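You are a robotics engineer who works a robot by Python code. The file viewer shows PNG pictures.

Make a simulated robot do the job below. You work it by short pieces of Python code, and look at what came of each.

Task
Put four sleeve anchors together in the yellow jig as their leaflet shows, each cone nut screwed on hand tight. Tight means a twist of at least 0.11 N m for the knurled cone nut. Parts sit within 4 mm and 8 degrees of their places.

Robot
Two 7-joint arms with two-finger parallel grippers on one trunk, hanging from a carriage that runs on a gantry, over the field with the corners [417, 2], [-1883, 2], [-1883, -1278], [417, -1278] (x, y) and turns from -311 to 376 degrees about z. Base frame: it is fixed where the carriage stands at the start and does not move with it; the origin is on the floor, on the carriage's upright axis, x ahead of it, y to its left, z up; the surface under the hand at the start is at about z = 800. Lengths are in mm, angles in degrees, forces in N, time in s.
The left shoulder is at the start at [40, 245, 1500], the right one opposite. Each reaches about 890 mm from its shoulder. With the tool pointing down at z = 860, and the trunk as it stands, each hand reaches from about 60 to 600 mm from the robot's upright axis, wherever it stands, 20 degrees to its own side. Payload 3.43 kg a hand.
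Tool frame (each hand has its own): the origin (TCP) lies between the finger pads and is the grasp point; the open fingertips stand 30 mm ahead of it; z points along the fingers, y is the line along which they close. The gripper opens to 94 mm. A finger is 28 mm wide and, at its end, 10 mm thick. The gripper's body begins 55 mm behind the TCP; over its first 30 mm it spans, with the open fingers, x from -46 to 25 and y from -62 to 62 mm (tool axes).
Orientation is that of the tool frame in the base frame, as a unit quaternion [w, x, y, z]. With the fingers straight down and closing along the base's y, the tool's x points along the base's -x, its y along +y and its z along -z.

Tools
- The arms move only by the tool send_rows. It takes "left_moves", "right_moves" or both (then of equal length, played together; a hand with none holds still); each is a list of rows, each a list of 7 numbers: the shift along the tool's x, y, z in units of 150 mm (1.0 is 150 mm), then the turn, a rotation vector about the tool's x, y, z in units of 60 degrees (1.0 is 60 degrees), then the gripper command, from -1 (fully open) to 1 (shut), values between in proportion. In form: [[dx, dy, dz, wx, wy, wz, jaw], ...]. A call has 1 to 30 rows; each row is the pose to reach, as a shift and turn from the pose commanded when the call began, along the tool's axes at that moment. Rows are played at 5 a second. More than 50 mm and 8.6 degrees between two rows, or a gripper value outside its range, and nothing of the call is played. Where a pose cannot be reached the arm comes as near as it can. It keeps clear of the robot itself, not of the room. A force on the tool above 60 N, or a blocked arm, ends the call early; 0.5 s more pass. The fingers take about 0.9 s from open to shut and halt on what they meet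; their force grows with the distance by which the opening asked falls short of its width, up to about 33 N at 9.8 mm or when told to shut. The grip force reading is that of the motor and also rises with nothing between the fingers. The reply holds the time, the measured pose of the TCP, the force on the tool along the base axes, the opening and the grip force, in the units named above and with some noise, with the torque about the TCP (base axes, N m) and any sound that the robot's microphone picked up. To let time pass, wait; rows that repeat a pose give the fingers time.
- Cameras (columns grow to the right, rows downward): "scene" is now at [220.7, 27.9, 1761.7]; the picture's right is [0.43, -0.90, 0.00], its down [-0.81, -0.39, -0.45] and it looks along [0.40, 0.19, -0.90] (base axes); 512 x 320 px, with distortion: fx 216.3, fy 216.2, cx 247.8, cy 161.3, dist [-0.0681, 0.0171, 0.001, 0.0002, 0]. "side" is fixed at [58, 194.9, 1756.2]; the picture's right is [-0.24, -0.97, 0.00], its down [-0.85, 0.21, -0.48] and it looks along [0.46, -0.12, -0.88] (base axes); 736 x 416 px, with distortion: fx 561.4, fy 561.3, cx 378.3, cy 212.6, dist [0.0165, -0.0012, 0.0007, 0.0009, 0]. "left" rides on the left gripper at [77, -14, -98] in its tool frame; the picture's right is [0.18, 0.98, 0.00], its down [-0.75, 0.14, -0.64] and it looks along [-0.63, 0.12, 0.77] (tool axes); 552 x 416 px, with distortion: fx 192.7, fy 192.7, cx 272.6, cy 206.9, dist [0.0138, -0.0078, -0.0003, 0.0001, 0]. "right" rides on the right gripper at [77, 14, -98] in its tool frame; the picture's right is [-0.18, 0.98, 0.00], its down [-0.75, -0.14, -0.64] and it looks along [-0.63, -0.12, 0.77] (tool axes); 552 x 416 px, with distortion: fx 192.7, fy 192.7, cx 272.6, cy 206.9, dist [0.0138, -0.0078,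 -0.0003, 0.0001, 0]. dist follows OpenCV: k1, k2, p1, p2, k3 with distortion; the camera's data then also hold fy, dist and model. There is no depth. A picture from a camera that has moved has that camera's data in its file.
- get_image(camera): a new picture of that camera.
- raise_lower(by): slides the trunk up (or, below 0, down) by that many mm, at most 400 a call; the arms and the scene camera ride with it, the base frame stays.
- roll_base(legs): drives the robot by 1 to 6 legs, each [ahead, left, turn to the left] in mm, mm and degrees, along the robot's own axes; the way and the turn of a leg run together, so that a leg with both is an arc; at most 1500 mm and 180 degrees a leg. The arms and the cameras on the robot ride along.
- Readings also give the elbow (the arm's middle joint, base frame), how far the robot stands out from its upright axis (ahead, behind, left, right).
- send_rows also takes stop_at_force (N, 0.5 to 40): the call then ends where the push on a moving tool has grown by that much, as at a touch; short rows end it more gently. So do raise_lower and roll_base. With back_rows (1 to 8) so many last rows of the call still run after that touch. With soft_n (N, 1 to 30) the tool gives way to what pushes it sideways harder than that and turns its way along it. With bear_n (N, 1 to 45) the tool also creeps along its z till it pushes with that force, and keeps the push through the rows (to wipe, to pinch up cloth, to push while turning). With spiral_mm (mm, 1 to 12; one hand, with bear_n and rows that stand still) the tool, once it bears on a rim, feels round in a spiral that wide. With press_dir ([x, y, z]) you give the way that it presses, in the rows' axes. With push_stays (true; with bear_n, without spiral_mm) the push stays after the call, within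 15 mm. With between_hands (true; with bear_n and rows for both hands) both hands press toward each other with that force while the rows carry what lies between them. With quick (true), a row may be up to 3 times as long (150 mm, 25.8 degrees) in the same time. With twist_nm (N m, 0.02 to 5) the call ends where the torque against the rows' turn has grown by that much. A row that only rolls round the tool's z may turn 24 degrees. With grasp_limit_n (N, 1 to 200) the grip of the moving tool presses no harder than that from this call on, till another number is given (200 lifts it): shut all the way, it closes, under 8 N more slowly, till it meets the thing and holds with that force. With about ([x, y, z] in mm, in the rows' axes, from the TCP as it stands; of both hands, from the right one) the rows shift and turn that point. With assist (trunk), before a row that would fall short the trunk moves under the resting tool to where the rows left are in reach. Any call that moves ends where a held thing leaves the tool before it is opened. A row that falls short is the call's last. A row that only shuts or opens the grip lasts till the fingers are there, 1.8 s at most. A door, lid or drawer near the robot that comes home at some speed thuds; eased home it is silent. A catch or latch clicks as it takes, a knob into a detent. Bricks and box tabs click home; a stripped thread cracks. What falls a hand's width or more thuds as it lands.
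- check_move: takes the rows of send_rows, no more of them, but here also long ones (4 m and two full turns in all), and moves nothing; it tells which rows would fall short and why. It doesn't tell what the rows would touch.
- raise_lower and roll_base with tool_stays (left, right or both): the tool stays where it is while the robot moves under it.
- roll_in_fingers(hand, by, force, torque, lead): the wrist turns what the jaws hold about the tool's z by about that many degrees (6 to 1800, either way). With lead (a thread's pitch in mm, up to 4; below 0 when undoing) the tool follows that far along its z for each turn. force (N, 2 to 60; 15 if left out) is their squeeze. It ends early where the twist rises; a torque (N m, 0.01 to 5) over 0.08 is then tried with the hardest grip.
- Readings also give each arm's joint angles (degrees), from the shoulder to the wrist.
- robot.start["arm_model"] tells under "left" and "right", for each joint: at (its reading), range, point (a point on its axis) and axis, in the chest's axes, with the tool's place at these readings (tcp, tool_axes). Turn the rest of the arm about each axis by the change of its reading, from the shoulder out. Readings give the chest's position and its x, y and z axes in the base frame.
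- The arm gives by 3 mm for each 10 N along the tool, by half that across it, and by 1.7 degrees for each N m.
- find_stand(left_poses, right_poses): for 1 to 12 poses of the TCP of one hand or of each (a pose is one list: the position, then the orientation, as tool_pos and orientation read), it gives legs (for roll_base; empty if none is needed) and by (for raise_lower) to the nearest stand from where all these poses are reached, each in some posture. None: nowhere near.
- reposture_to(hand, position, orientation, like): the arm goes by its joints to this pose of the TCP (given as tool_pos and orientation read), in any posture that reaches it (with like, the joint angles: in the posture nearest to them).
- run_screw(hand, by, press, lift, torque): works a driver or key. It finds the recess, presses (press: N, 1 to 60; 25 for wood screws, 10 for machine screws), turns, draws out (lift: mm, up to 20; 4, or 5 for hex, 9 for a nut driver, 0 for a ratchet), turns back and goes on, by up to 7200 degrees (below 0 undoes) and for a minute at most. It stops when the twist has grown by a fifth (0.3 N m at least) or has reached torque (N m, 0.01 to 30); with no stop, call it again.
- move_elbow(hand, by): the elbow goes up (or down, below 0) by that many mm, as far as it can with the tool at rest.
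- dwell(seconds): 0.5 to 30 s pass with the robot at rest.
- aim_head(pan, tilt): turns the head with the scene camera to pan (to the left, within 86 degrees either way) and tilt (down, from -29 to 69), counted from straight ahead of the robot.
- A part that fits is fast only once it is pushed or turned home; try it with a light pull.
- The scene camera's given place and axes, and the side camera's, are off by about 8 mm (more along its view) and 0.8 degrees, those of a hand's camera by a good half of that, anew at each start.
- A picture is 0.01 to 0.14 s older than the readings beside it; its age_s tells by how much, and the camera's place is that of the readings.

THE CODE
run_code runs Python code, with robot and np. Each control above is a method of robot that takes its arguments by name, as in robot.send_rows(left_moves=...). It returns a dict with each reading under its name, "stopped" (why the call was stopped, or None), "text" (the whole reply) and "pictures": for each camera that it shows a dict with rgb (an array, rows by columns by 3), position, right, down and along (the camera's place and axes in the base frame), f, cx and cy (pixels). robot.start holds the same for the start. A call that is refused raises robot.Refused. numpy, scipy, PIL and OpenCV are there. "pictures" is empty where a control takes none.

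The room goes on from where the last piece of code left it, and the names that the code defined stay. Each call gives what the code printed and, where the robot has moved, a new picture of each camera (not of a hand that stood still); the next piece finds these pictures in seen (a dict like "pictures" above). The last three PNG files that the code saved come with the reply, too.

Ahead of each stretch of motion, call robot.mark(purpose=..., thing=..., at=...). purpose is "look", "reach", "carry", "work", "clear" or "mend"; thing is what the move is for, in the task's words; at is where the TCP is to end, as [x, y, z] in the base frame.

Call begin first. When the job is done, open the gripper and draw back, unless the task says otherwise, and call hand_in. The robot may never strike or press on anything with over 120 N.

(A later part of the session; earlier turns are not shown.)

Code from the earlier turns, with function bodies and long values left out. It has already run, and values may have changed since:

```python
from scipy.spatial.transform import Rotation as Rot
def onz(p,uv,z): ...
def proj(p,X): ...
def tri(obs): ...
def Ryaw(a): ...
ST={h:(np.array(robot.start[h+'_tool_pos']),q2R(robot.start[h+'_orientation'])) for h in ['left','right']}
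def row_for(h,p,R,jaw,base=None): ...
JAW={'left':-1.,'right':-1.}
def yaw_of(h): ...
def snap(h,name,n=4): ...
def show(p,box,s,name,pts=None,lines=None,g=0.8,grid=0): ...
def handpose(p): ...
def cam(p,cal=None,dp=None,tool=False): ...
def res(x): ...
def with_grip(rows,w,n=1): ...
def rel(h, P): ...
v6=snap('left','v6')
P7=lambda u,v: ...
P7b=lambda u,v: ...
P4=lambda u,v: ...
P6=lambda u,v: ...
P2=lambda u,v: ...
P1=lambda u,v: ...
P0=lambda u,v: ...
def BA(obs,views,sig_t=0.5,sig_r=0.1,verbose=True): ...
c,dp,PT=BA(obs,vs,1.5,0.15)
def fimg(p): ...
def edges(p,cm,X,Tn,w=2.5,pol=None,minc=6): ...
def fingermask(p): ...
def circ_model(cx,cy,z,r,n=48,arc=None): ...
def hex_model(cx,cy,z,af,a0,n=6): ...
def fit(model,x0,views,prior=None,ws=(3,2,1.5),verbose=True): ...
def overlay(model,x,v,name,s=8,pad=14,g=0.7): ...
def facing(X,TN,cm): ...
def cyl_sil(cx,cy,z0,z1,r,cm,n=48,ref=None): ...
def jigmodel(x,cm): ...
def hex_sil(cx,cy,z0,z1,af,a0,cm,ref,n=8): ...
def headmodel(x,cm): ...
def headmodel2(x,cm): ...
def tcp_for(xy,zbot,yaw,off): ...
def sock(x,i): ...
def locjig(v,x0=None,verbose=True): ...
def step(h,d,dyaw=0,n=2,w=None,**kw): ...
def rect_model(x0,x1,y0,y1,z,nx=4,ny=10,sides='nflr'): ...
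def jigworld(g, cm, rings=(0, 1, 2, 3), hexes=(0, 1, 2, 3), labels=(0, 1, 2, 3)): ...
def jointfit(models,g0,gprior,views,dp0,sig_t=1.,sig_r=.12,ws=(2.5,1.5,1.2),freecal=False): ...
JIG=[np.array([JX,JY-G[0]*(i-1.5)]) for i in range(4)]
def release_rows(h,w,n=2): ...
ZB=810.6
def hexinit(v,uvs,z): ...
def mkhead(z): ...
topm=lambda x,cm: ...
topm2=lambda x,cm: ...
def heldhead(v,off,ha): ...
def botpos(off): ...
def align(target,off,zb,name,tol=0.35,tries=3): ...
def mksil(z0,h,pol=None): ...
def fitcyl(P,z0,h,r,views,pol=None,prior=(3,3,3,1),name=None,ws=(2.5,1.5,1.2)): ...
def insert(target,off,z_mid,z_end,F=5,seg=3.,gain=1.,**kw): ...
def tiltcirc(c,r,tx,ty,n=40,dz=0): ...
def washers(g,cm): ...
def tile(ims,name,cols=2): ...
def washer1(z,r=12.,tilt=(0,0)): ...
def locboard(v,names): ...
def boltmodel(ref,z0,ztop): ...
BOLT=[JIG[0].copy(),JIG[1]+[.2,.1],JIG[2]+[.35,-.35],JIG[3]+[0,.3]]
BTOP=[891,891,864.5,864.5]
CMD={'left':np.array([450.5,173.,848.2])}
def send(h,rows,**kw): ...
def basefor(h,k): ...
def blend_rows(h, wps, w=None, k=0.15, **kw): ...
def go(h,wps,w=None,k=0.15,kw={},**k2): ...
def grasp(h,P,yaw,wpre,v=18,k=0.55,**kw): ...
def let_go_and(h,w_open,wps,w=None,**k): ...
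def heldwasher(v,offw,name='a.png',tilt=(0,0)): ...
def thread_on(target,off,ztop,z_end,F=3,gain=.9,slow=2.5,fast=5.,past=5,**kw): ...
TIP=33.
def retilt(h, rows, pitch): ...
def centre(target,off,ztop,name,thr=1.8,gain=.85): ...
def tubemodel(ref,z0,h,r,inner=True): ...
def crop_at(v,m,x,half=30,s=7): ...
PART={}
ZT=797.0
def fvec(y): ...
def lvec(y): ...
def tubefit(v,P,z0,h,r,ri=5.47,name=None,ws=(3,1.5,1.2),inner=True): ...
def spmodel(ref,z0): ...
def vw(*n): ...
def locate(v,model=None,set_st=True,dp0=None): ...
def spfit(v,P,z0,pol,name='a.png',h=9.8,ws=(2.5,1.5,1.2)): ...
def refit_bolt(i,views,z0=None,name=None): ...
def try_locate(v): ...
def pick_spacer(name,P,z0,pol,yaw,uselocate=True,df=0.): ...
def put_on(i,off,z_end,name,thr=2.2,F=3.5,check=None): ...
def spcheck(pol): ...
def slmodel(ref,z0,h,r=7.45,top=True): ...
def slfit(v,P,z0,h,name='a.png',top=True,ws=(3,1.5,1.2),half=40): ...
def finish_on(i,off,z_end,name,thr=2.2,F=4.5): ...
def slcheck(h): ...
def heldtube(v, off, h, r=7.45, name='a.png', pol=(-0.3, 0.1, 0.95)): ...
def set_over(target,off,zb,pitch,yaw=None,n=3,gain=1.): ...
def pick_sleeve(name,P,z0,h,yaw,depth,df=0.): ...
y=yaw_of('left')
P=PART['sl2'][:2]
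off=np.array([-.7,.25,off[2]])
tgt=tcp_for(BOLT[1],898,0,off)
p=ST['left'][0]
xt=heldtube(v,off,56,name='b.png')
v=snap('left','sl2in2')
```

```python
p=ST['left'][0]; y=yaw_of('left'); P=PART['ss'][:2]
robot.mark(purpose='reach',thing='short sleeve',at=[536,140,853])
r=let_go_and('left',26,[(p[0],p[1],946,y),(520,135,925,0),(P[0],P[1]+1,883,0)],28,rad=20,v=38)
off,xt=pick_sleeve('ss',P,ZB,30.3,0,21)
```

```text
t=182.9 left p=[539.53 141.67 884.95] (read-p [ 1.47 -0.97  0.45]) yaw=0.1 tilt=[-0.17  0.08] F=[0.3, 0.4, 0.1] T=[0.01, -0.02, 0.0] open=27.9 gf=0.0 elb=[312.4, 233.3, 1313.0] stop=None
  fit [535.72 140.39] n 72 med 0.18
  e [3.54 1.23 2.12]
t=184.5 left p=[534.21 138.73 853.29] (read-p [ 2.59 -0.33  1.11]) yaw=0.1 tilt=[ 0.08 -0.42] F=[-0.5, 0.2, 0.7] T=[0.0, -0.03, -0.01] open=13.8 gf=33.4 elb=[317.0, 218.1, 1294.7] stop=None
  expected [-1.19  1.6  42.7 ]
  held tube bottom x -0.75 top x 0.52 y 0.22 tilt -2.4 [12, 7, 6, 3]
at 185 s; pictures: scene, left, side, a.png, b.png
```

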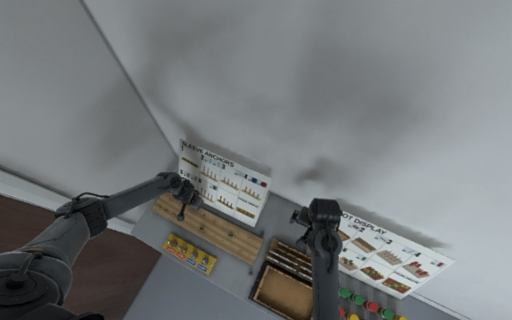

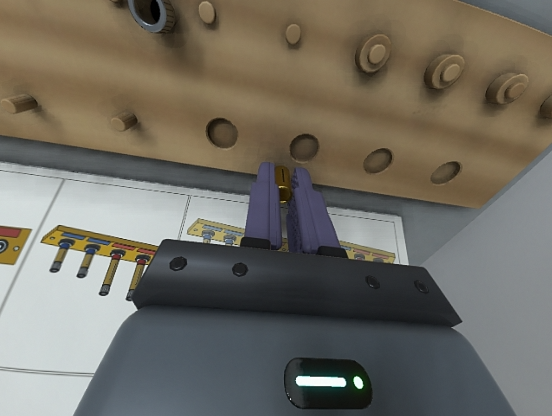

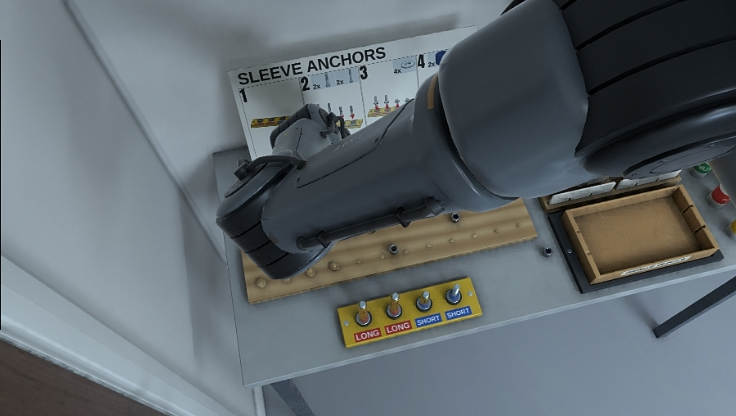

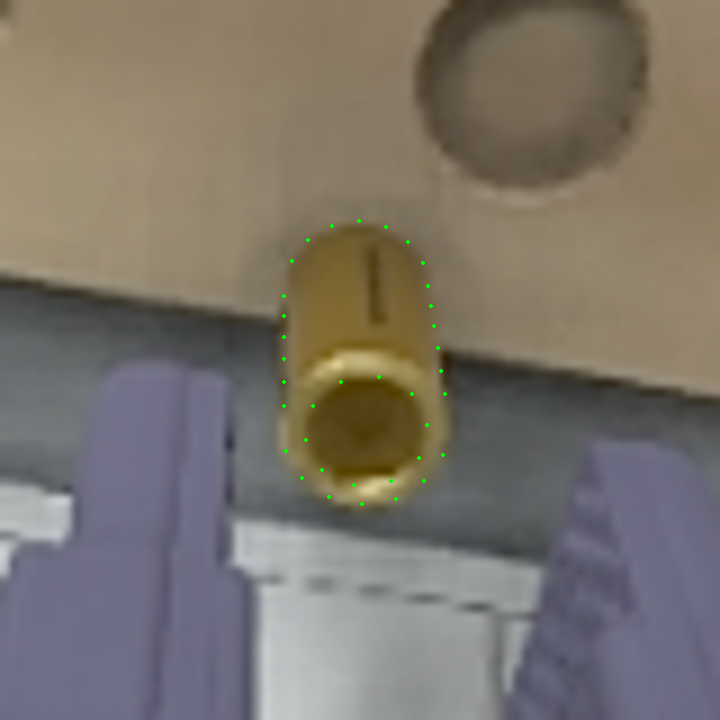

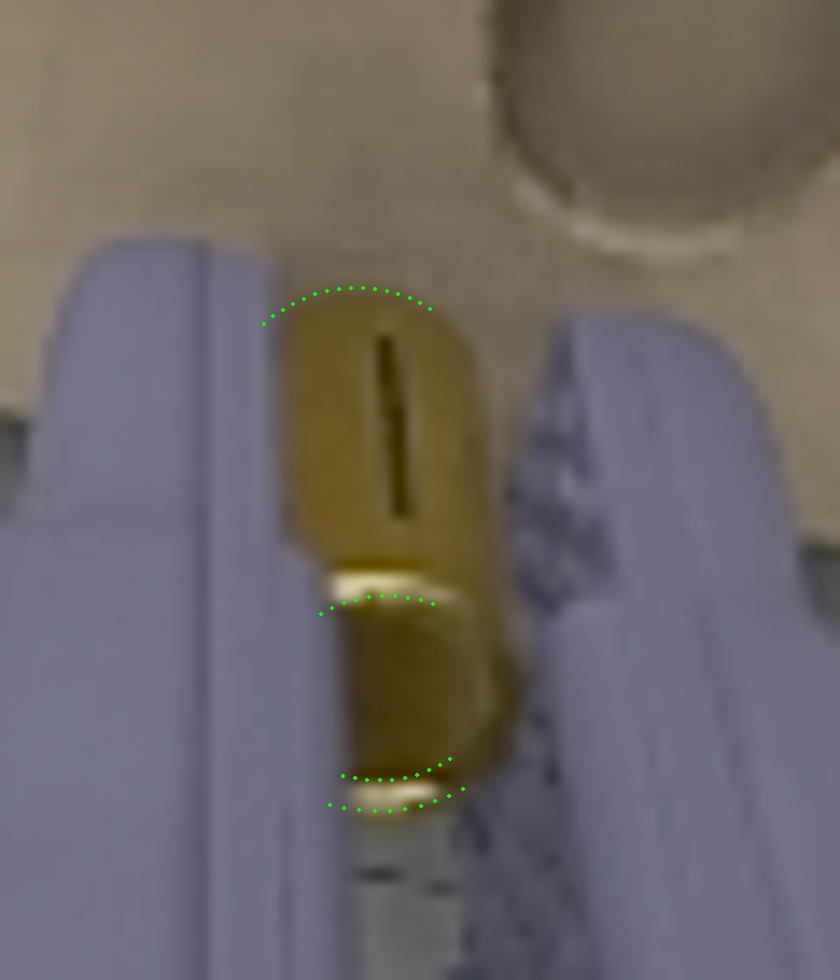

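```python
off=np.array([xt[0],.22,off[2]])
BOLT[3]=refit_bolt(3,vw('sl2in','sl2in2','ss2bin','ss2r','v37'),z0=845)
Rg=Ryaw(0)*Rot.from_euler('y',1.3,degrees=True); tg=np.r_[BOLT[3],872]-Rg.apply(off); p=ST['left'][0]
robot.mark(purpose='carry',thing='short sleeve',at=[348,-19,870])
r=send('left',retilt('left',blend_rows('left',[(p[0]-3,p[1]-2,900,0),(400,20,930,0),(tg[0]+3,tg[1]+2,928,0),(*tg,0)],rad=22,v=38),1.3))
v=snap('left','ssa'); locate(v); xt=heldtube(v,off,30.3,name='b.png'); assert abs(xt[0]-off[0])<.8
off[0]=(xt[0]+off[0])/2
r=finish_on(3,off,828,'ss',thr=1.7,F=5)
```

```text
bolt 3 [0.3  0.56] [864.92   4.78]
t=186.9 left p=[348.54 -18.47 916.7 ] (read-p [-0.14 -0.73  0.7 ]) yaw=-0.2 tilt=[0.03 1.68] F=[0.1, 0.6, -0.2] T=[0.01, -0.04, 0.01] open=13.8 gf=33.5 elb=[222.5, 240.2, 1296.5] stop=None
  loc ssa dp [-0.86 -1.09 -0.54] (272, 0.07) tcp [347.68 -19.56 916.15]
  held tube bottom x -0.99 top x 0.57 y 0.20 tilt -2.9 [11, 6, 7, 5]
  err [0.51 0.29] gap 8.9
  corr [0.43 0.25] 12
t=190.0 left p=[350.18 -18.73 871.73] (read-p [-1.38  0.23  1.27]) yaw=-0.3 tilt=[0.1  1.67] F=[-0.7, -0.4, 1.7] T=[-0.02, 0.0, 0.02] open=13.8 gf=32.7 elb=[230.1, 225.3, 1284.8] stop=stopped in row 12 (left hand): the force on the tool changed by as much as was asked; the commanded pose now lies on the row's line, as far along as the tool got
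  loc ssin dp [-1.37 -1.28 -1.55] (252, 0.07) tcp [348.81 -20.01 870.18]
  end [348.44 -19.77 827.47] [-0.64  0.71]
at 190 s; pictures: scene, left, side, b.png, c.png
```

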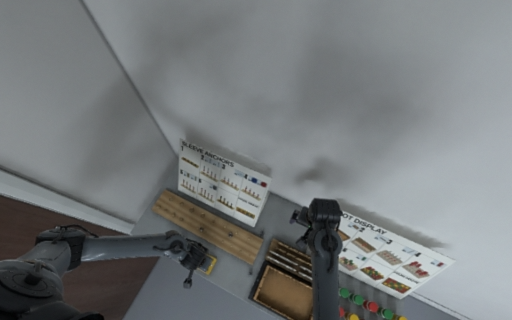

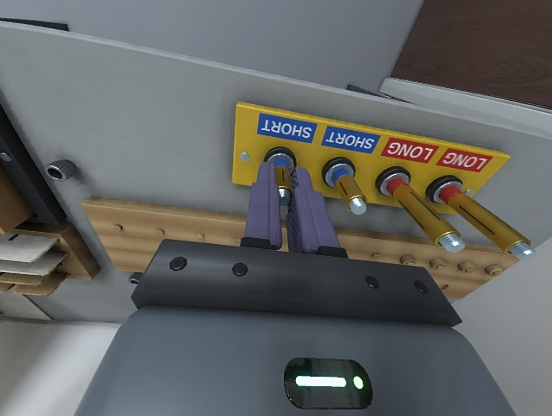

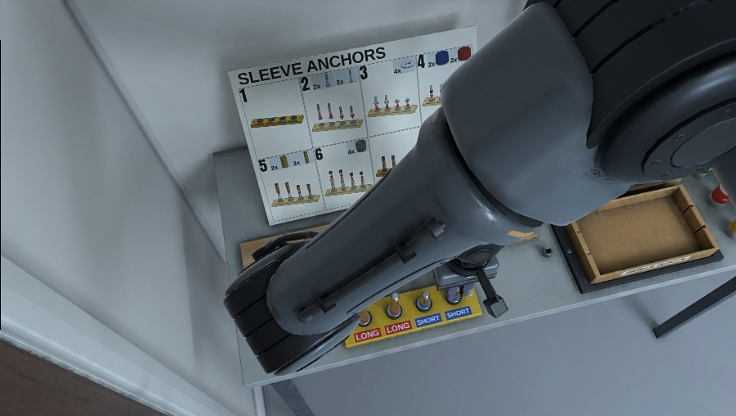

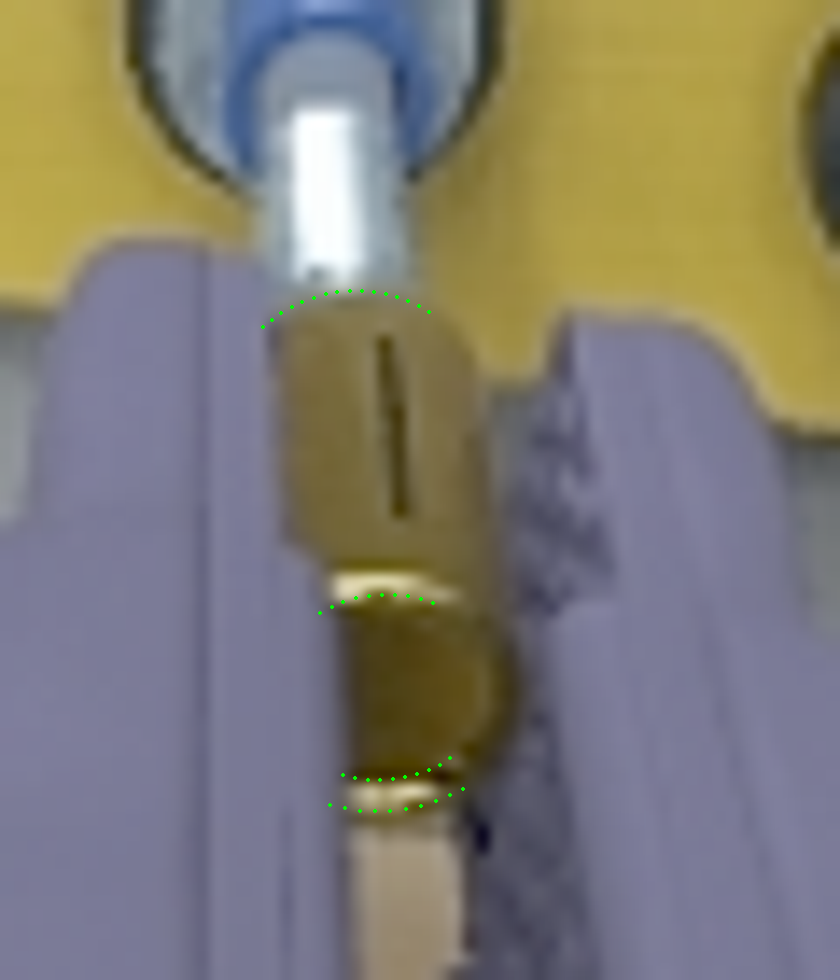

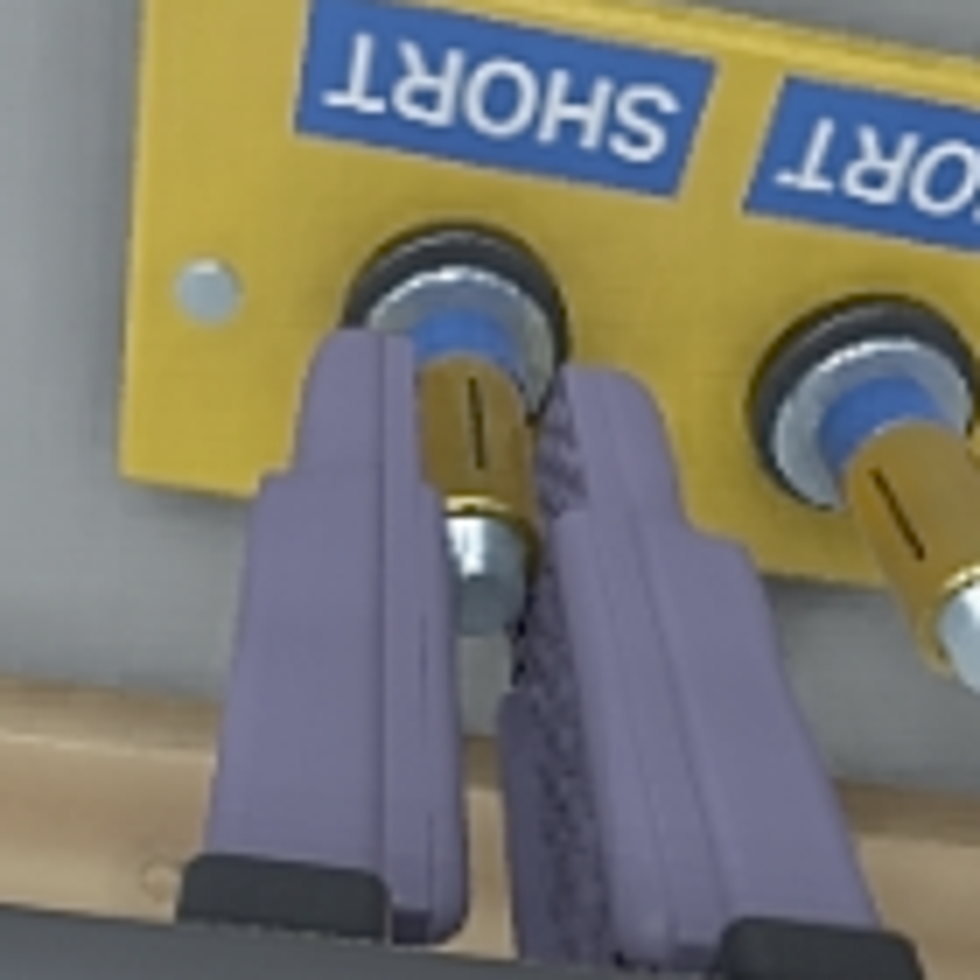

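```python
def nutmodel(ref,z0,fixed=None):
    def m(x,cm):
        h,r,zk,ri=fixed or x[2:6]
        d=np.array(ref)-cm['position'][:2]; a=np.degrees(np.arctan2(d[1],d[0]))
        return [(*circ_model(x[0],x[1],z0+h,r-.3,16,arc=(a-85,a+85)),None),(*circ_model(x[0],x[1],z0+h,ri,24),(.6,.6,.5)),(*circ_model(x[0],x[1],z0+zk,r,16,arc=(a+95,a+265)),None)]
    return m
ims=[]
for k,z0,vs_ in [('nut1',ZB,['sl2h','v14','v21','sl2g']),('nut2',ZB,['v6','v14','sl2h','sl2g']),('nut4',ZT,['b2h','b2in','ssa','ssin']),('nut3',ZT,['v6','v14','sl2h','sl2g'])]:
    m=nutmodel(tuple(PT[k][:2]),z0); x=fit(m,[*PT[k][:2],15,8,4,5.4],vw(*vs_),prior=[3,3,2,1,3,1],ws=(3,2,1.2)); PART[k]=x
    ims+=[crop_at(v,m,x,20,9) for v in vw(*vs_[-2:])]
tile(ims,'a.png',4)
show(vw('b2h')[0],(0,100,280,330),5,'b.png',g=.7,grid=20)
show(v6,(0,120,230,330),6,'c.png',g=.7,grid=20)
```

```text
fit [455.97  61.23  16.13   5.73  -0.37   5.4 ] n 185 med 0.2
  fit [492.03 -68.12  15.12   5.63  -1.79   5.31] n 203 med 0.23
  fit [ 390.83 -217.26   13.4     5.8    -2.97    5.38] n 226 med 0.2
  fit [ 565.58 -192.53   13.57    5.74   -2.91    5.33] n 216 med 0.2
at 190 s; pictures: a.png, b.png, c.png
```

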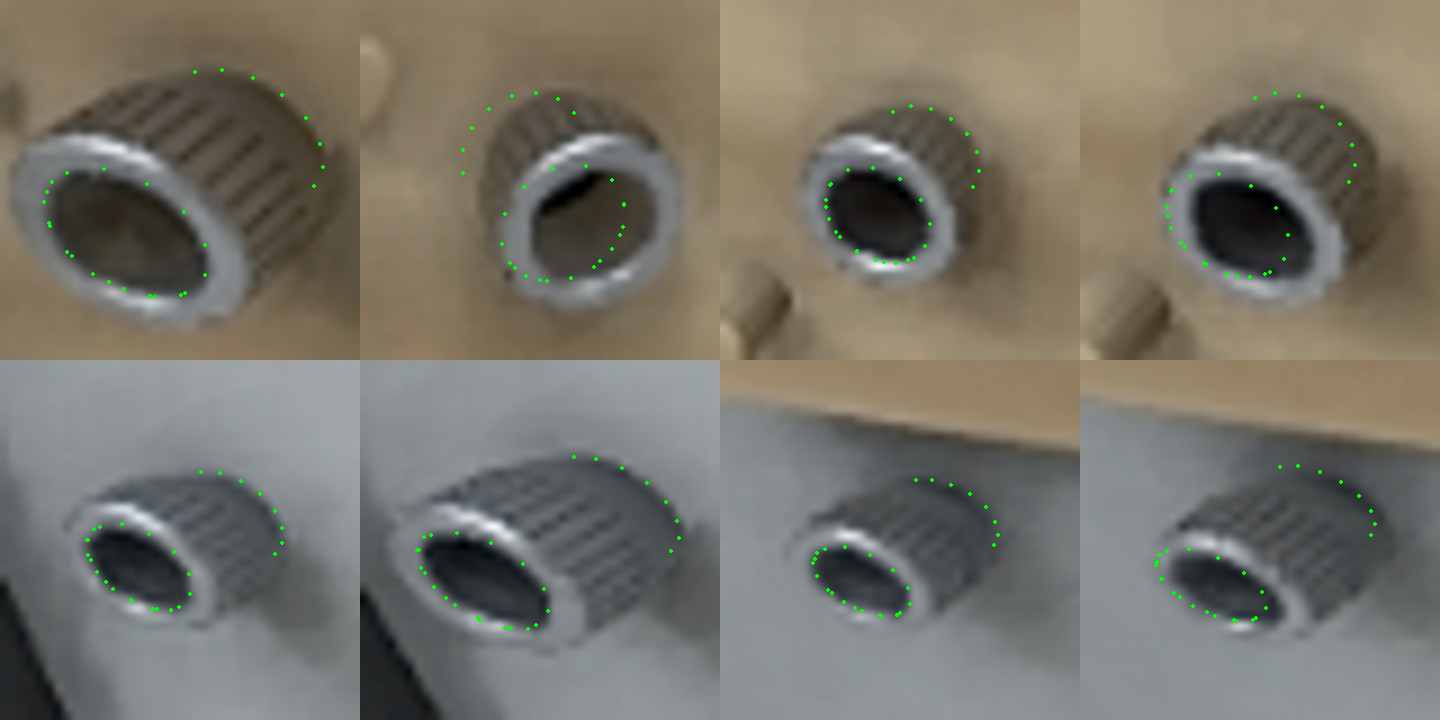

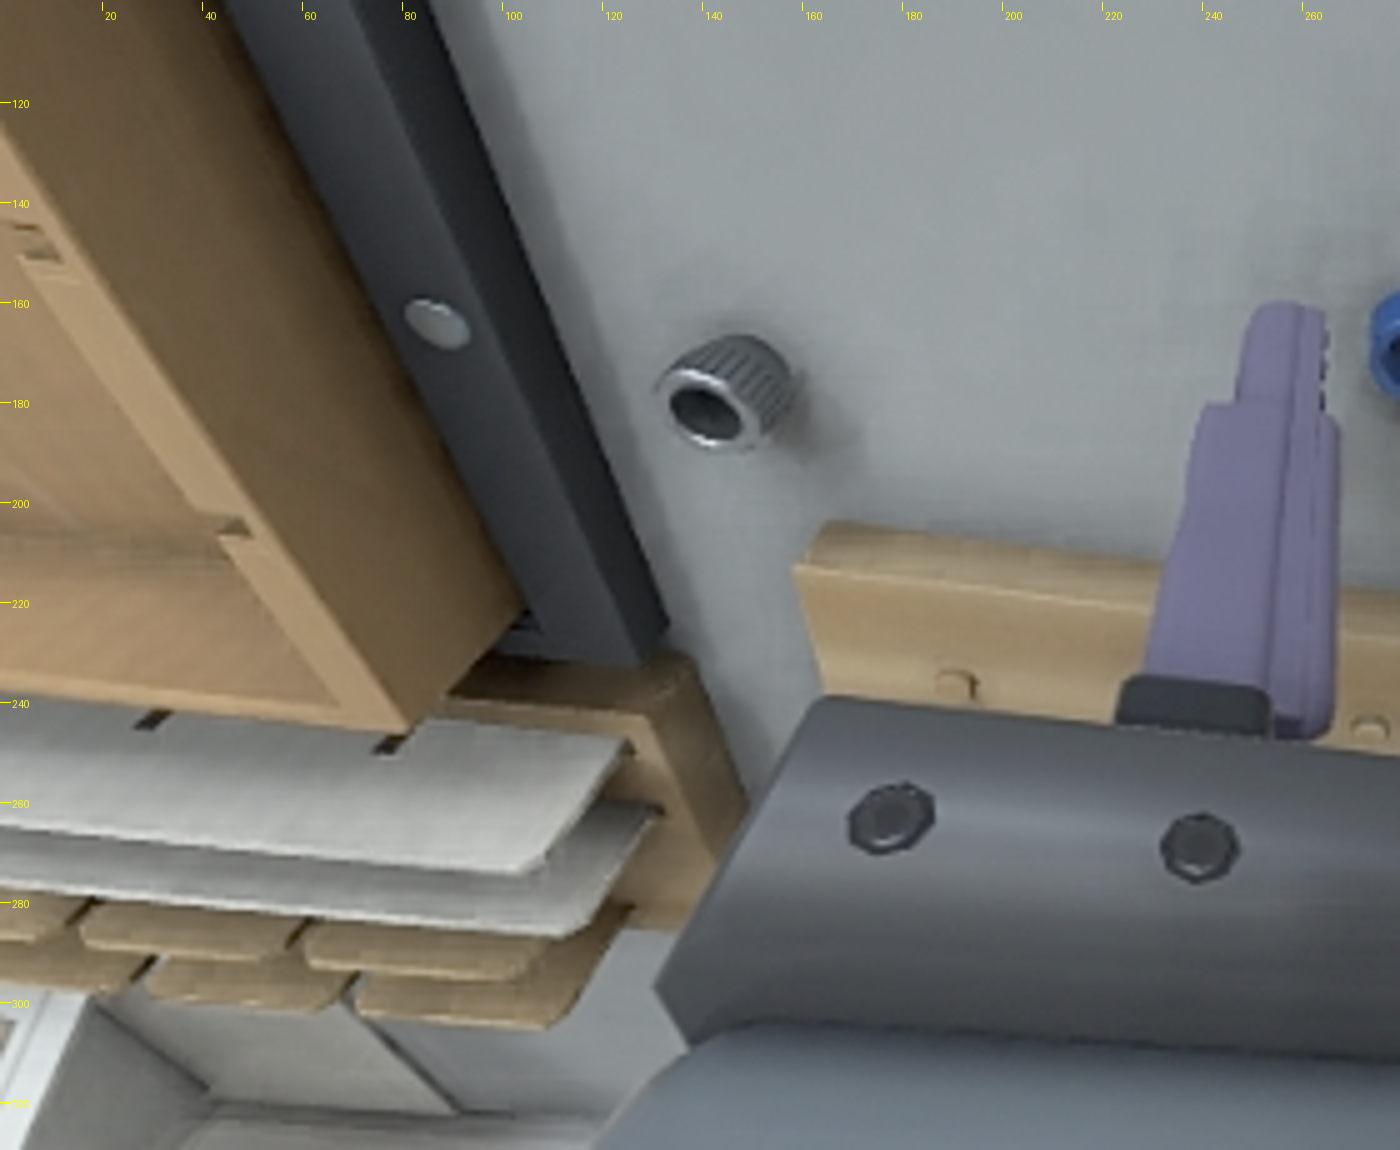

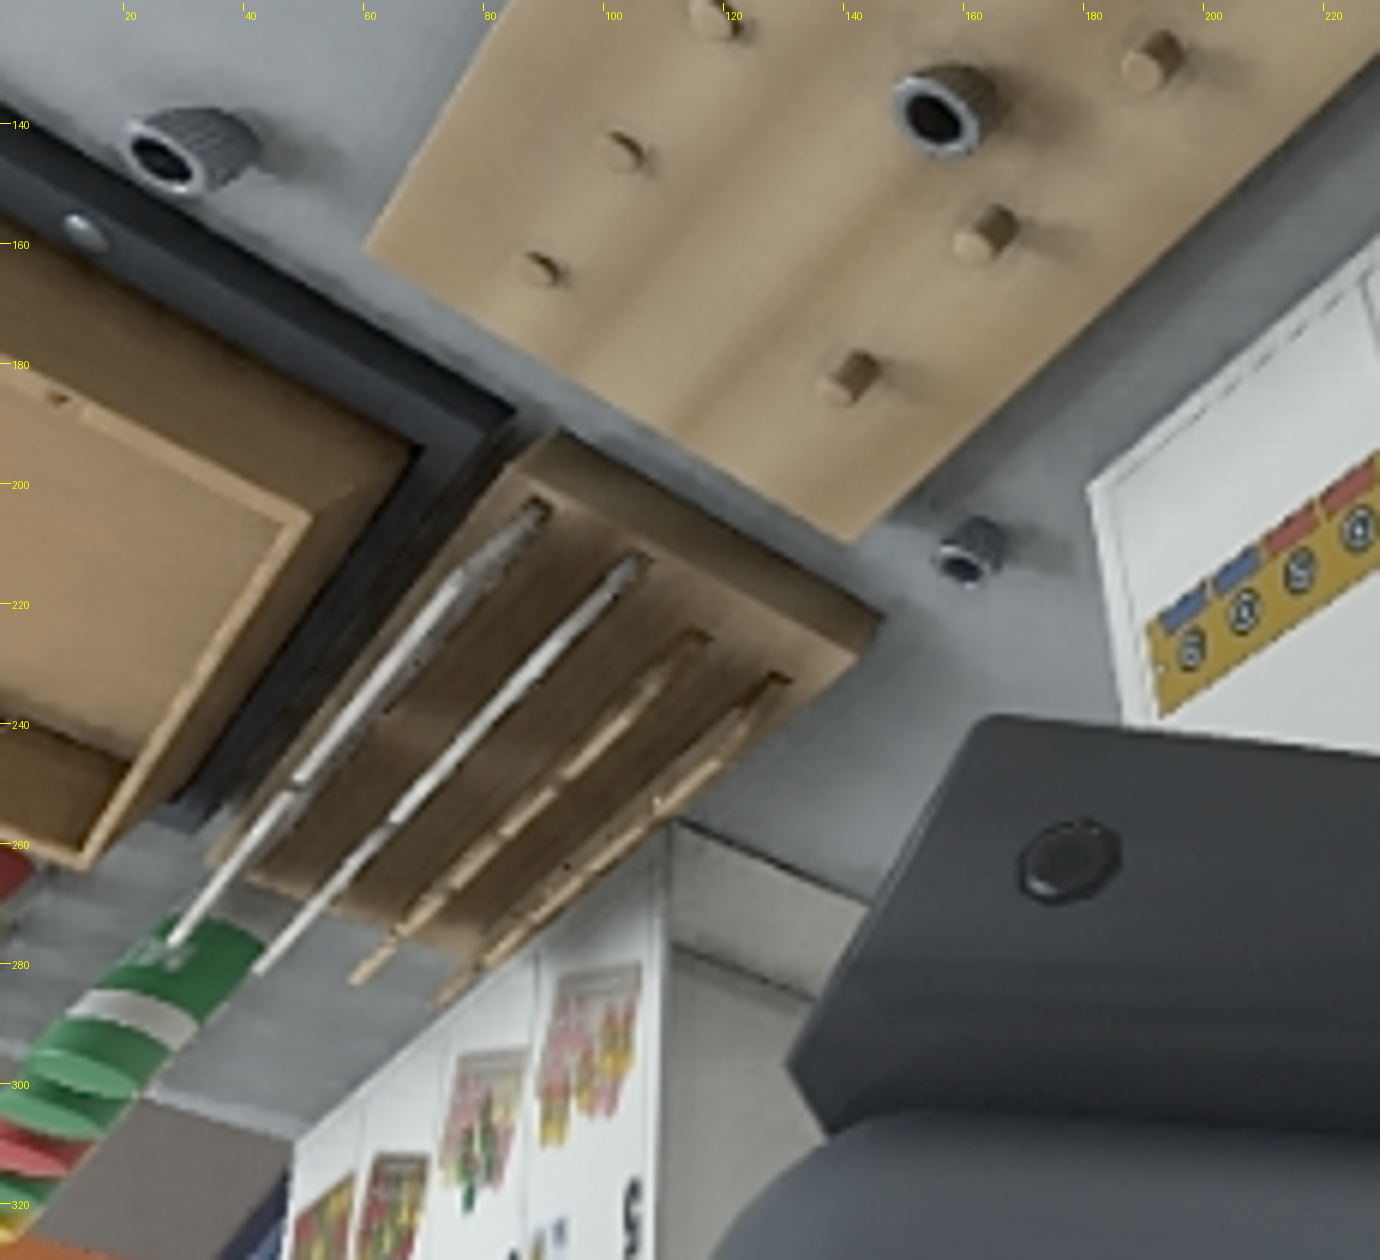

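```python
b2h=vw('b2h')[0]; cb=cam(b2h); c6=cam(v6)
print('black base',onz(cb,(86.5,100),796),onz(cb,(133,224),796),onz(c6,(85.5,187.7),796))
print('black top corner',tri([(cb,(127.3,232)),(c6,(78,196))]))
print('box top corner',tri([(cb,(80,245.5)),(c6,(51,205))]))
print('rack',onz(c6,(92.5,191),796),onz(c6,(147,222),796),tri([(cb,(128.5,242.3)),(c6,(83,197.5))]))
print('slat',tri([(cb,(105,274)),(c6,(76,215))]))
print('leaflet corner',onz(c6,(181,200.5),801.5))
for P,y in [((565,-192,834),0),((565,-192,834),30),((565,-192,860),30),((391,-217,834),0),((391,-217,834),60),((391,-217,834),85),((391,-217,834),-90),((492,-68,848),-40)]:
    print(P,y,robot.check_move(left_moves=[[float(x) for x in row_for('left',P,Ryaw(y),0)]])['text'])
for u in [(767,521),(655,638),(568,735)]: print('peg',onz(c6,P6(*u)[1],823))
```

```text
black base [ 337.11 -247.    796.  ] [ 460.16 -248.55  796.  ] [ 461.6  -248.08  796.  ]
black top corner (array([ 462.54, -251.31,  809.23]), [3.5, 3.5])
box top corner (array([ 449.2 , -268.25,  836.56]), [0.5, 0.5])
rack [ 471.29 -246.54  796.  ] [ 563.71 -246.09  796.  ] (array([ 469.65, -246.77,  814.09]), [0.6, 0.6])
slat (array([ 480.5 , -253.41,  843.41]), [1.5, 1.5])
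leaflet corner [ 572.34 -148.17  801.5 ]
(565, -192, 834) 0 every row is in reach
(565, -192, 834) 30 every row is in reach
(565, -192, 860) 30 every row is in reach
(391, -217, 834) 0 every row is in reach
(391, -217, 834) 60 every row is in reach
(391, -217, 834) 85 every row is in reach
(391, -217, 834) -90 every row is in reach
(492, -68, 848) -40 every row is in reach
peg [512.14 -26.55 823.  ]
peg [512.02 -86.18 823.  ]
peg [ 513.28 -143.99  823.  ]
at 190 s; pictures: scene, side
```

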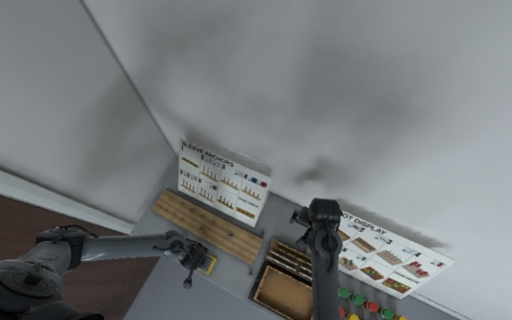

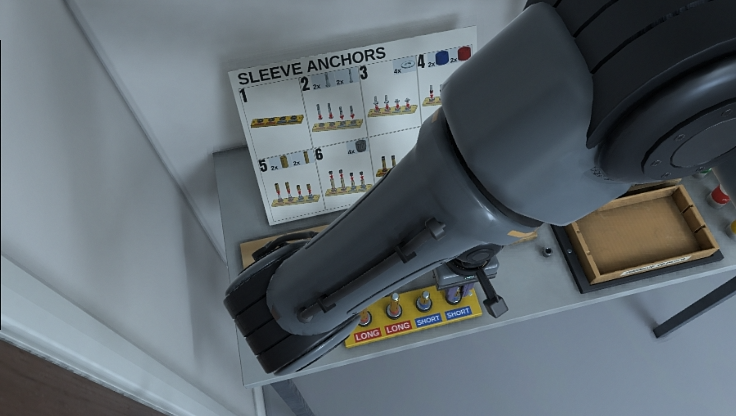

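```python
NH=15.2
def nutfit(v,P,ztop,name='a.png',ws=(4,2,1.2),prior=(3,3),outer=True):
    ref=np.array(P[:2])
    def m(x,cm):
        d=ref-cm['position'][:2]; a=np.degrees(np.arctan2(d[1],d[0]))
        o=[(*circ_model(x[0],x[1],ztop,5.35,32),(.6,.6,.5))]
        if outer: o.append((*circ_model(x[0],x[1],ztop,7.75,16,arc=(a-85,a+85)),(-.5,-.55,-.65)))
        return o
    x=fit(m,list(ref),[v],prior=prior,ws=ws)
    if name: crop_at(v,m,x,24,14).save(name)
    return x
p=ST['left'][0]; y=yaw_of('left'); P=PART['nut1'][:2]
robot.mark(purpose='reach',thing='cone nut',at=[456,61,849])
r=let_go_and('left',26,[(p[0],p[1],920,y),(445,53,910,0),(P[0],P[1],867,0)],27,rad=20,v=36)
vn=snap('left','n1h'); xn=nutfit(vn,P,ZB+NH,ws=(6,3,1.2)); print(ST['left'][0]-CMD['left'],rel('left',(*xn,ZB+NH)))
```

```text
t=192.7 left p=[454.44  62.67 869.14] (read-p [-0.14  0.23  0.06]) yaw=0.1 tilt=[0.17 0.07] F=[0.0, -0.3, -0.3] T=[0.01, -0.01, -0.02] open=25.9 gf=0.1 elb=[265.7, 235.7, 1295.9] stop=None
  fit [457.25  61.02] n 49 med 0.19
[-1.48  1.32  1.97] [-2.86 -1.78 43.33]
at 193 s; pictures: scene, left, side, a.png
```

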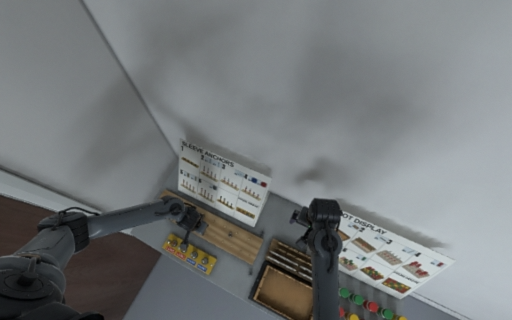

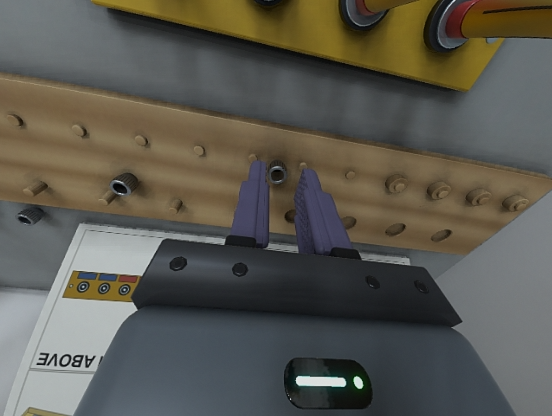

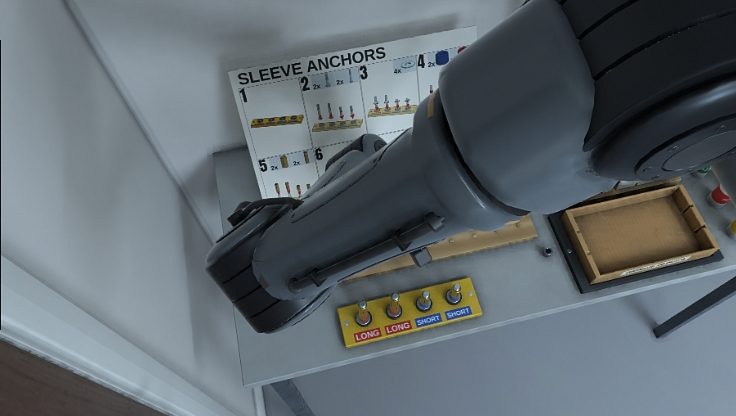

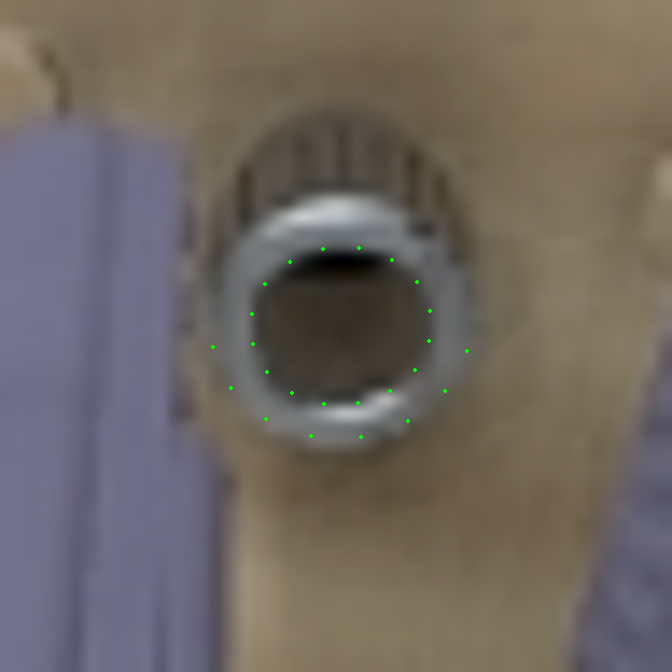

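```python
def boardmodel(g,cm,yr=(-200,325)):
    ys=np.arange(yr[0],yr[1],6.); out=[]
    for x,sg,pol in [(g[0],-1,None),(g[1],1,(-.8,-.55,-.2))]:
        X=np.c_[x+g[3]*(ys-60)/100,ys,np.full(len(ys),g[2])]
        if sg<0: X[:,2]=np.where(cm['position'][0]<x-8,g[4],g[2]); pol=(-.6,0,.8)
        ok=(X-cm['position'])@cm['along']>40
        out.append((X[ok],np.array([[[sg,0,0],[0,1,0]]]*int(ok.sum()),float).reshape(-1,2,3),pol))
    return out
vs_=vw('v11','v22','v28','ss2h','sl2in','b2a','ssa','v35','v37','b2h','b1h')
gb=fit(lambda x,cm:boardmodel(x,cm,(-150,250)),[425.6,540.2,ZB,0,797],vs_,prior=[2,2,2,1,2],ws=(3,2,1.2))
def locb(v,set_st=True):
    y=handpose(v)[0][1]; return locate(v,lambda g,cm:boardmodel(gb,cm,(max(-200,y-170),min(325,y+170))),set_st)
locb(vn); show(vn,(0,40,552,280),2.7,'b.png',pts=np.concatenate([proj(cam(vn),X) for X,_,_ in boardmodel(gb,cam(vn))]))
xn=nutfit(vn,P,gb[2]+NH,ws=(6,3,1.2)); print(rel('left',(*xn,gb[2]+NH)))
vs2=[v for v in vw('sl2h','sl2g','ssh','ssg','v14','v15','v20','v21')]
for v in vs2:
    if v['name'][0]=='s': locb(v,False)
m=lambda x,cm:[(*circ_model(x[0],x[1],x[2],5.35,32),(.6,.6,.5))]
print(fit(m,[456,61.2,826],[vn]+vw('ss2h','v11','sl2in','v35','b1h'),prior=[3,3,3]))
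```

```text
fit [425.8  542.01 809.95   0.2  794.94] n 715 med 0.08
  loc n1h dp [ 0.87  0.   -1.21] (91, 0.08) tcp [455.31  62.67 867.93]
  fit [457.82  60.92] n 49 med 0.2
[-2.57 -1.85 42.78]
  loc sl2h dp [ 1.73 -0.   -0.44] (94, 0.07) tcp [480.05  21.15 908.76]
  loc sl2g dp [ 1.78  0.   -0.9 ] (94, 0.08) tcp [479.67  23.85 876.  ]
  loc ssh dp [ 2.14 -0.   -1.3 ] (72, 0.08) tcp [541.67 141.67 883.65]
  loc ssg dp [ 2.99 -0.   -0.95] (57, 0.07) tcp [537.2  138.72 852.34]
  fit [458.28  61.72 824.65] n 178 med 0.24
[458.28  61.72 824.65]
at 193 s; pictures: b.png, a.png
```

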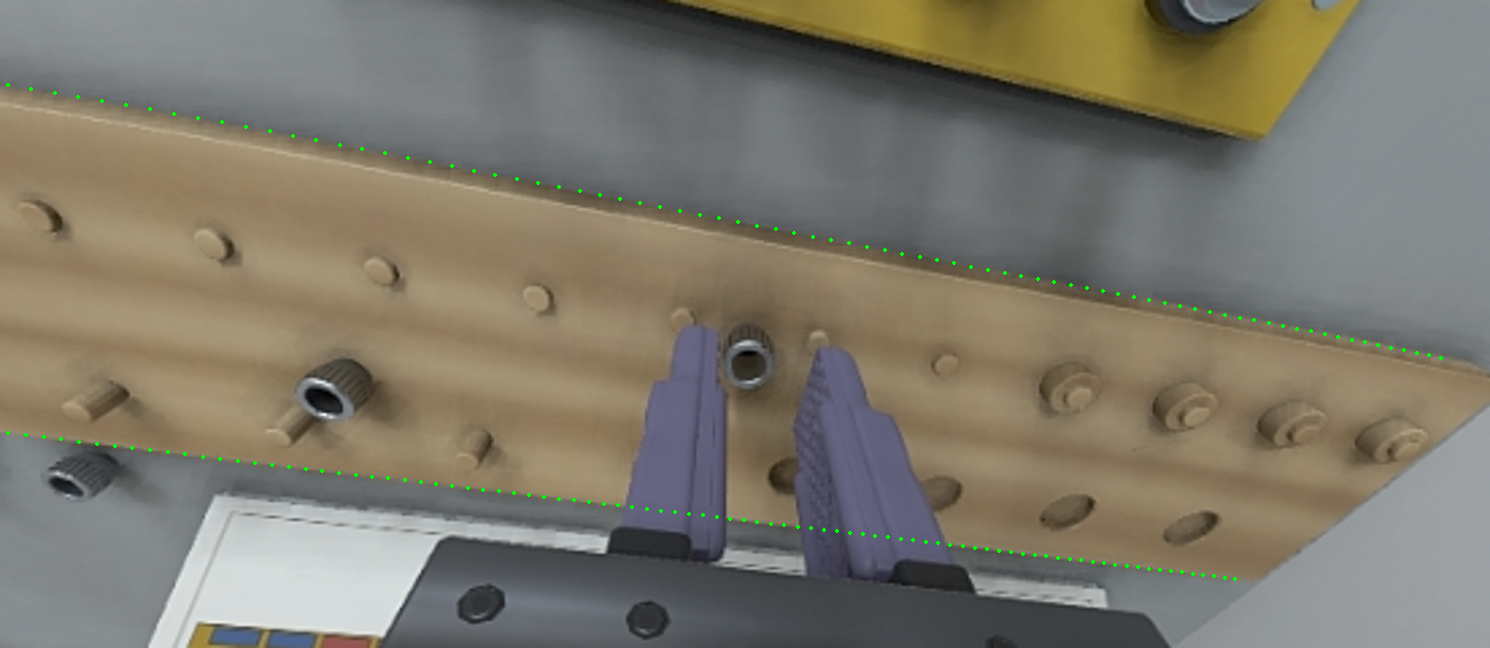

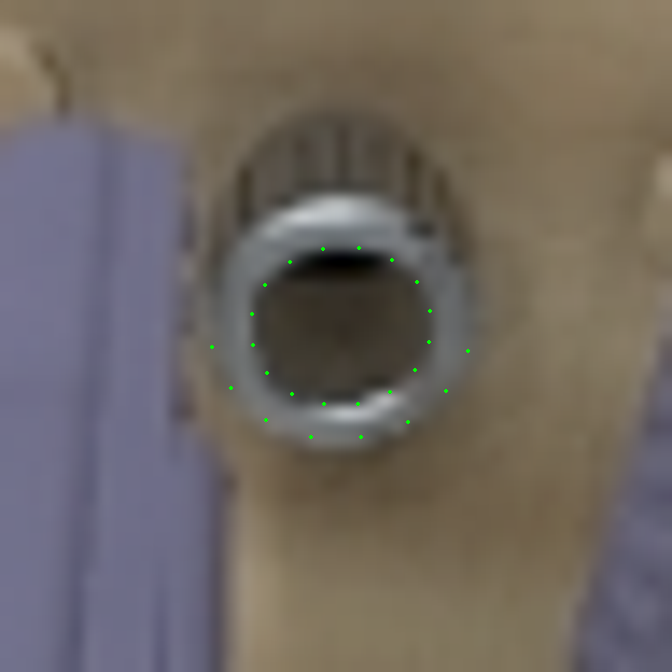

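```python
ZB=810.0; ZT=796.0; NH=14.8
def pick_nut(name,xn,z0,yaw,loc):
    zt=z0+NH; g=xn-.2*lvec(yaw)
    send('left',blend_rows('left',[(g[0],g[1],zt+27.5,yaw)],23,k=.6,v=14))
    v=snap('left',name+'m'); loc(v); xn=nutfit(v,xn,zt,None,ws=(4,2,1.2),outer=False); print('  rel',rel('left',(*xn,zt)))
    p,R=ST['left']; g=xn-.2*lvec(yaw); d=np.r_[(g-p[:2])*.85,zt+22.5-p[2]]
    rows=[[float(x) for x in row_for('left',p+d*k/2,R,JAW['left'])] for k in (1,2)]
    r=send('left',with_grip(rows,0)); assert 12<r['left_opening']<17.5
    v=snap('left',name+'g'); loc(v); T,R=ST['left']; c=T+R.apply([0,.2,T[2]-zt])
    xg=nutfit(v,c,zt,'a.png',ws=(3,2,1.2),prior=(3,.4),outer=False); o=rel('left',(*xg,zt)); print('  nut top in hand',o,'before closing',rel('left',(*xn,zt))); return o
xn=nutfit(vn,xn,ZB+NH,None)
ot=pick_nut('n1',xn,ZB,0,locb)
```

```text
fit [458.    60.96] n 49 med 0.19
t=193.9 left p=[458.88  60.58 853.32] (read-p [-1.38 -0.98 -0.02]) yaw=0.1 tilt=[-0.09 -0.18] F=[0.2, -0.1, -0.1] T=[-0.01, 0.0, 0.0] open=22.8 gf=0.0 elb=[269.7, 221.4, 1286.1] stop=None
  loc n1m dp [ 0.68  0.   -1.54] (94, 0.06) tcp [459.57  60.58 851.77]
  fit [458.03  61.57] n 34 med 0.2
  rel [ 1.61  1.06 26.97]
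t=195.2 left p=[457.76  62.35 847.82] (read-p [ 0.04 -0.85  0.08]) yaw=0.0 tilt=[-0.05 -0.1 ] F=[0.0, 0.9, -0.2] T=[-0.03, 0.0, -0.01] open=14.6 gf=33.1 elb=[269.9, 225.5, 1286.5] stop=None
  loc n1g dp [ 1.17  0.   -0.69] (94, 0.09) tcp [458.94  62.35 847.13]
  fit [458.27  62.38] n 15 med 0.18
  nut top in hand [ 0.71  0.07 22.33] before closing [ 0.94 -0.74 22.33]
at 195 s; pictures: scene, left, side, a.png
```

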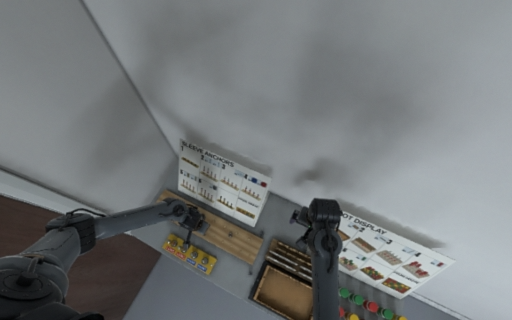

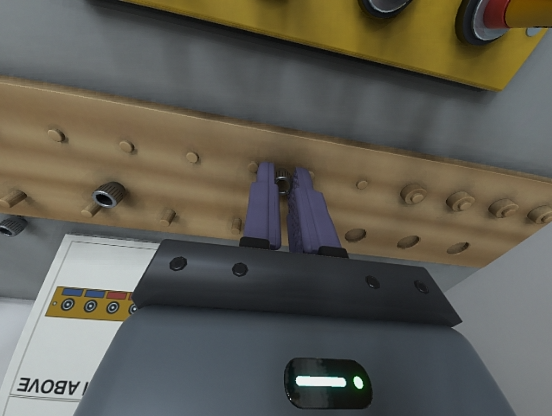

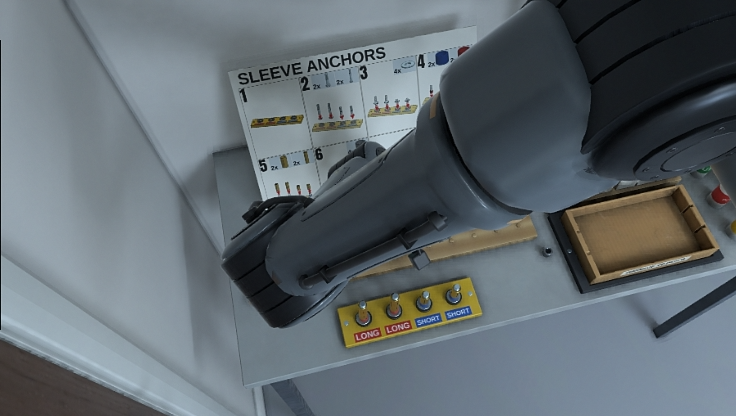

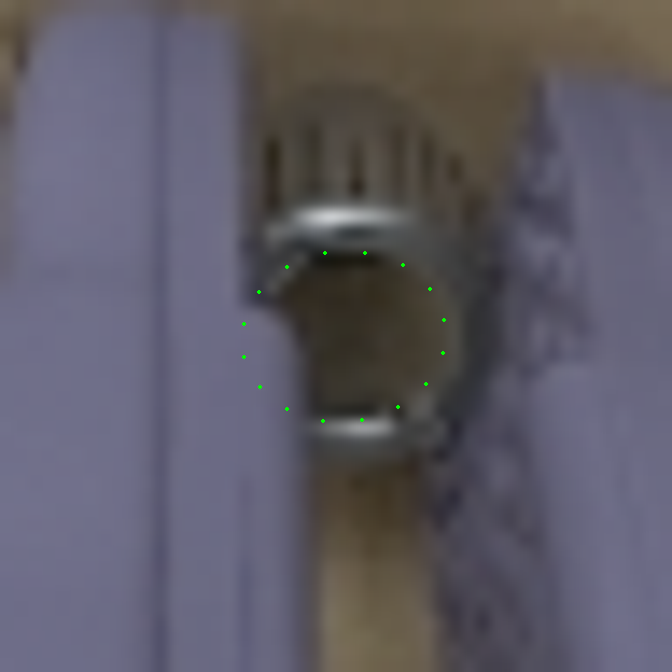

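```python
off=np.array([.75,.3,22.33+NH])
def tipfit(i,views,name=None):
    # the thread that stands out above the sleeve
    m=boltmodel(JIG[i],BTOP[i]-7,BTOP[i]); x=fit(m,[*BOLT[i],BTOP[i]+.5,4.85],views,prior=[1,1,.3,.1],ws=(2,1.5,1.2),verbose=False)
    print('  tip',i,x[:2]-JIG[i],x[2:])
    if name: overlay(m,x,views[-1],name,10)
    return x[:2]
BOLT[0]=tipfit(0,vw('ss2h','sl2a','sl2in2','ssin','ss2bin'))
robot.mark(purpose='carry',thing='cone nut',at=[348,145,926])
tgt=tcp_for(BOLT[0],898,0,off); p=ST['left'][0]
r=go('left',[(p[0]-2,p[1]+2,905,0),(385,125,948,0),(tgt[0]+2,tgt[1]-1,947,0),tgt],rad=22,v=36)
v=snap('left','n1a'); locate(v); b=botpos(off); xg=nutfit(v,b,b[2]+NH,'a.png',ws=(2,1.5,1.2),prior=(3,.4),outer=False); print(xg-b[:2])
centre(BOLT[0],off,BTOP[0],'n1c',thr=1.2)
```

```text
tip 0 [-0.14  0.1 ] [891.62   4.9 ]
t=197.3 left p=[345.43 146.75 934.99] (read-p [-0.83  0.05  0.11]) yaw=-0.0 tilt=[-0.02 -0.07] F=[-0.7, -0.7, -0.3] T=[0.0, 0.0, 0.0] open=14.6 gf=33.1 elb=[209.6, 321.4, 1401.8] stop=None
  loc n1a dp [-1.84  0.4  -0.1 ] (269, 0.07) tcp [343.59 147.16 934.9 ]
  fit [343.45 147.14] n 19 med 0.24
[ 0.56 -0.26]
  err [ 4.47 -2.08] gap 6.8
t=197.9 left p=[348.23 144.13 931.71] (read-p [1.17 0.47 1.29]) yaw=0.0 tilt=[-0.02 -0.09] F=[0.5, -0.6, -0.6] T=[0.0, -0.01, -0.05] open=14.6 gf=32.8 elb=[209.2, 319.6, 1395.1] stop=None
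  loc n1c0 dp [-0.17  1.84  1.23] (273, 0.08) tcp [348.06 145.97 932.94]
  err [-0.01 -0.9 ] gap 4.8
at 198 s; pictures: scene, left, side, a.png
```

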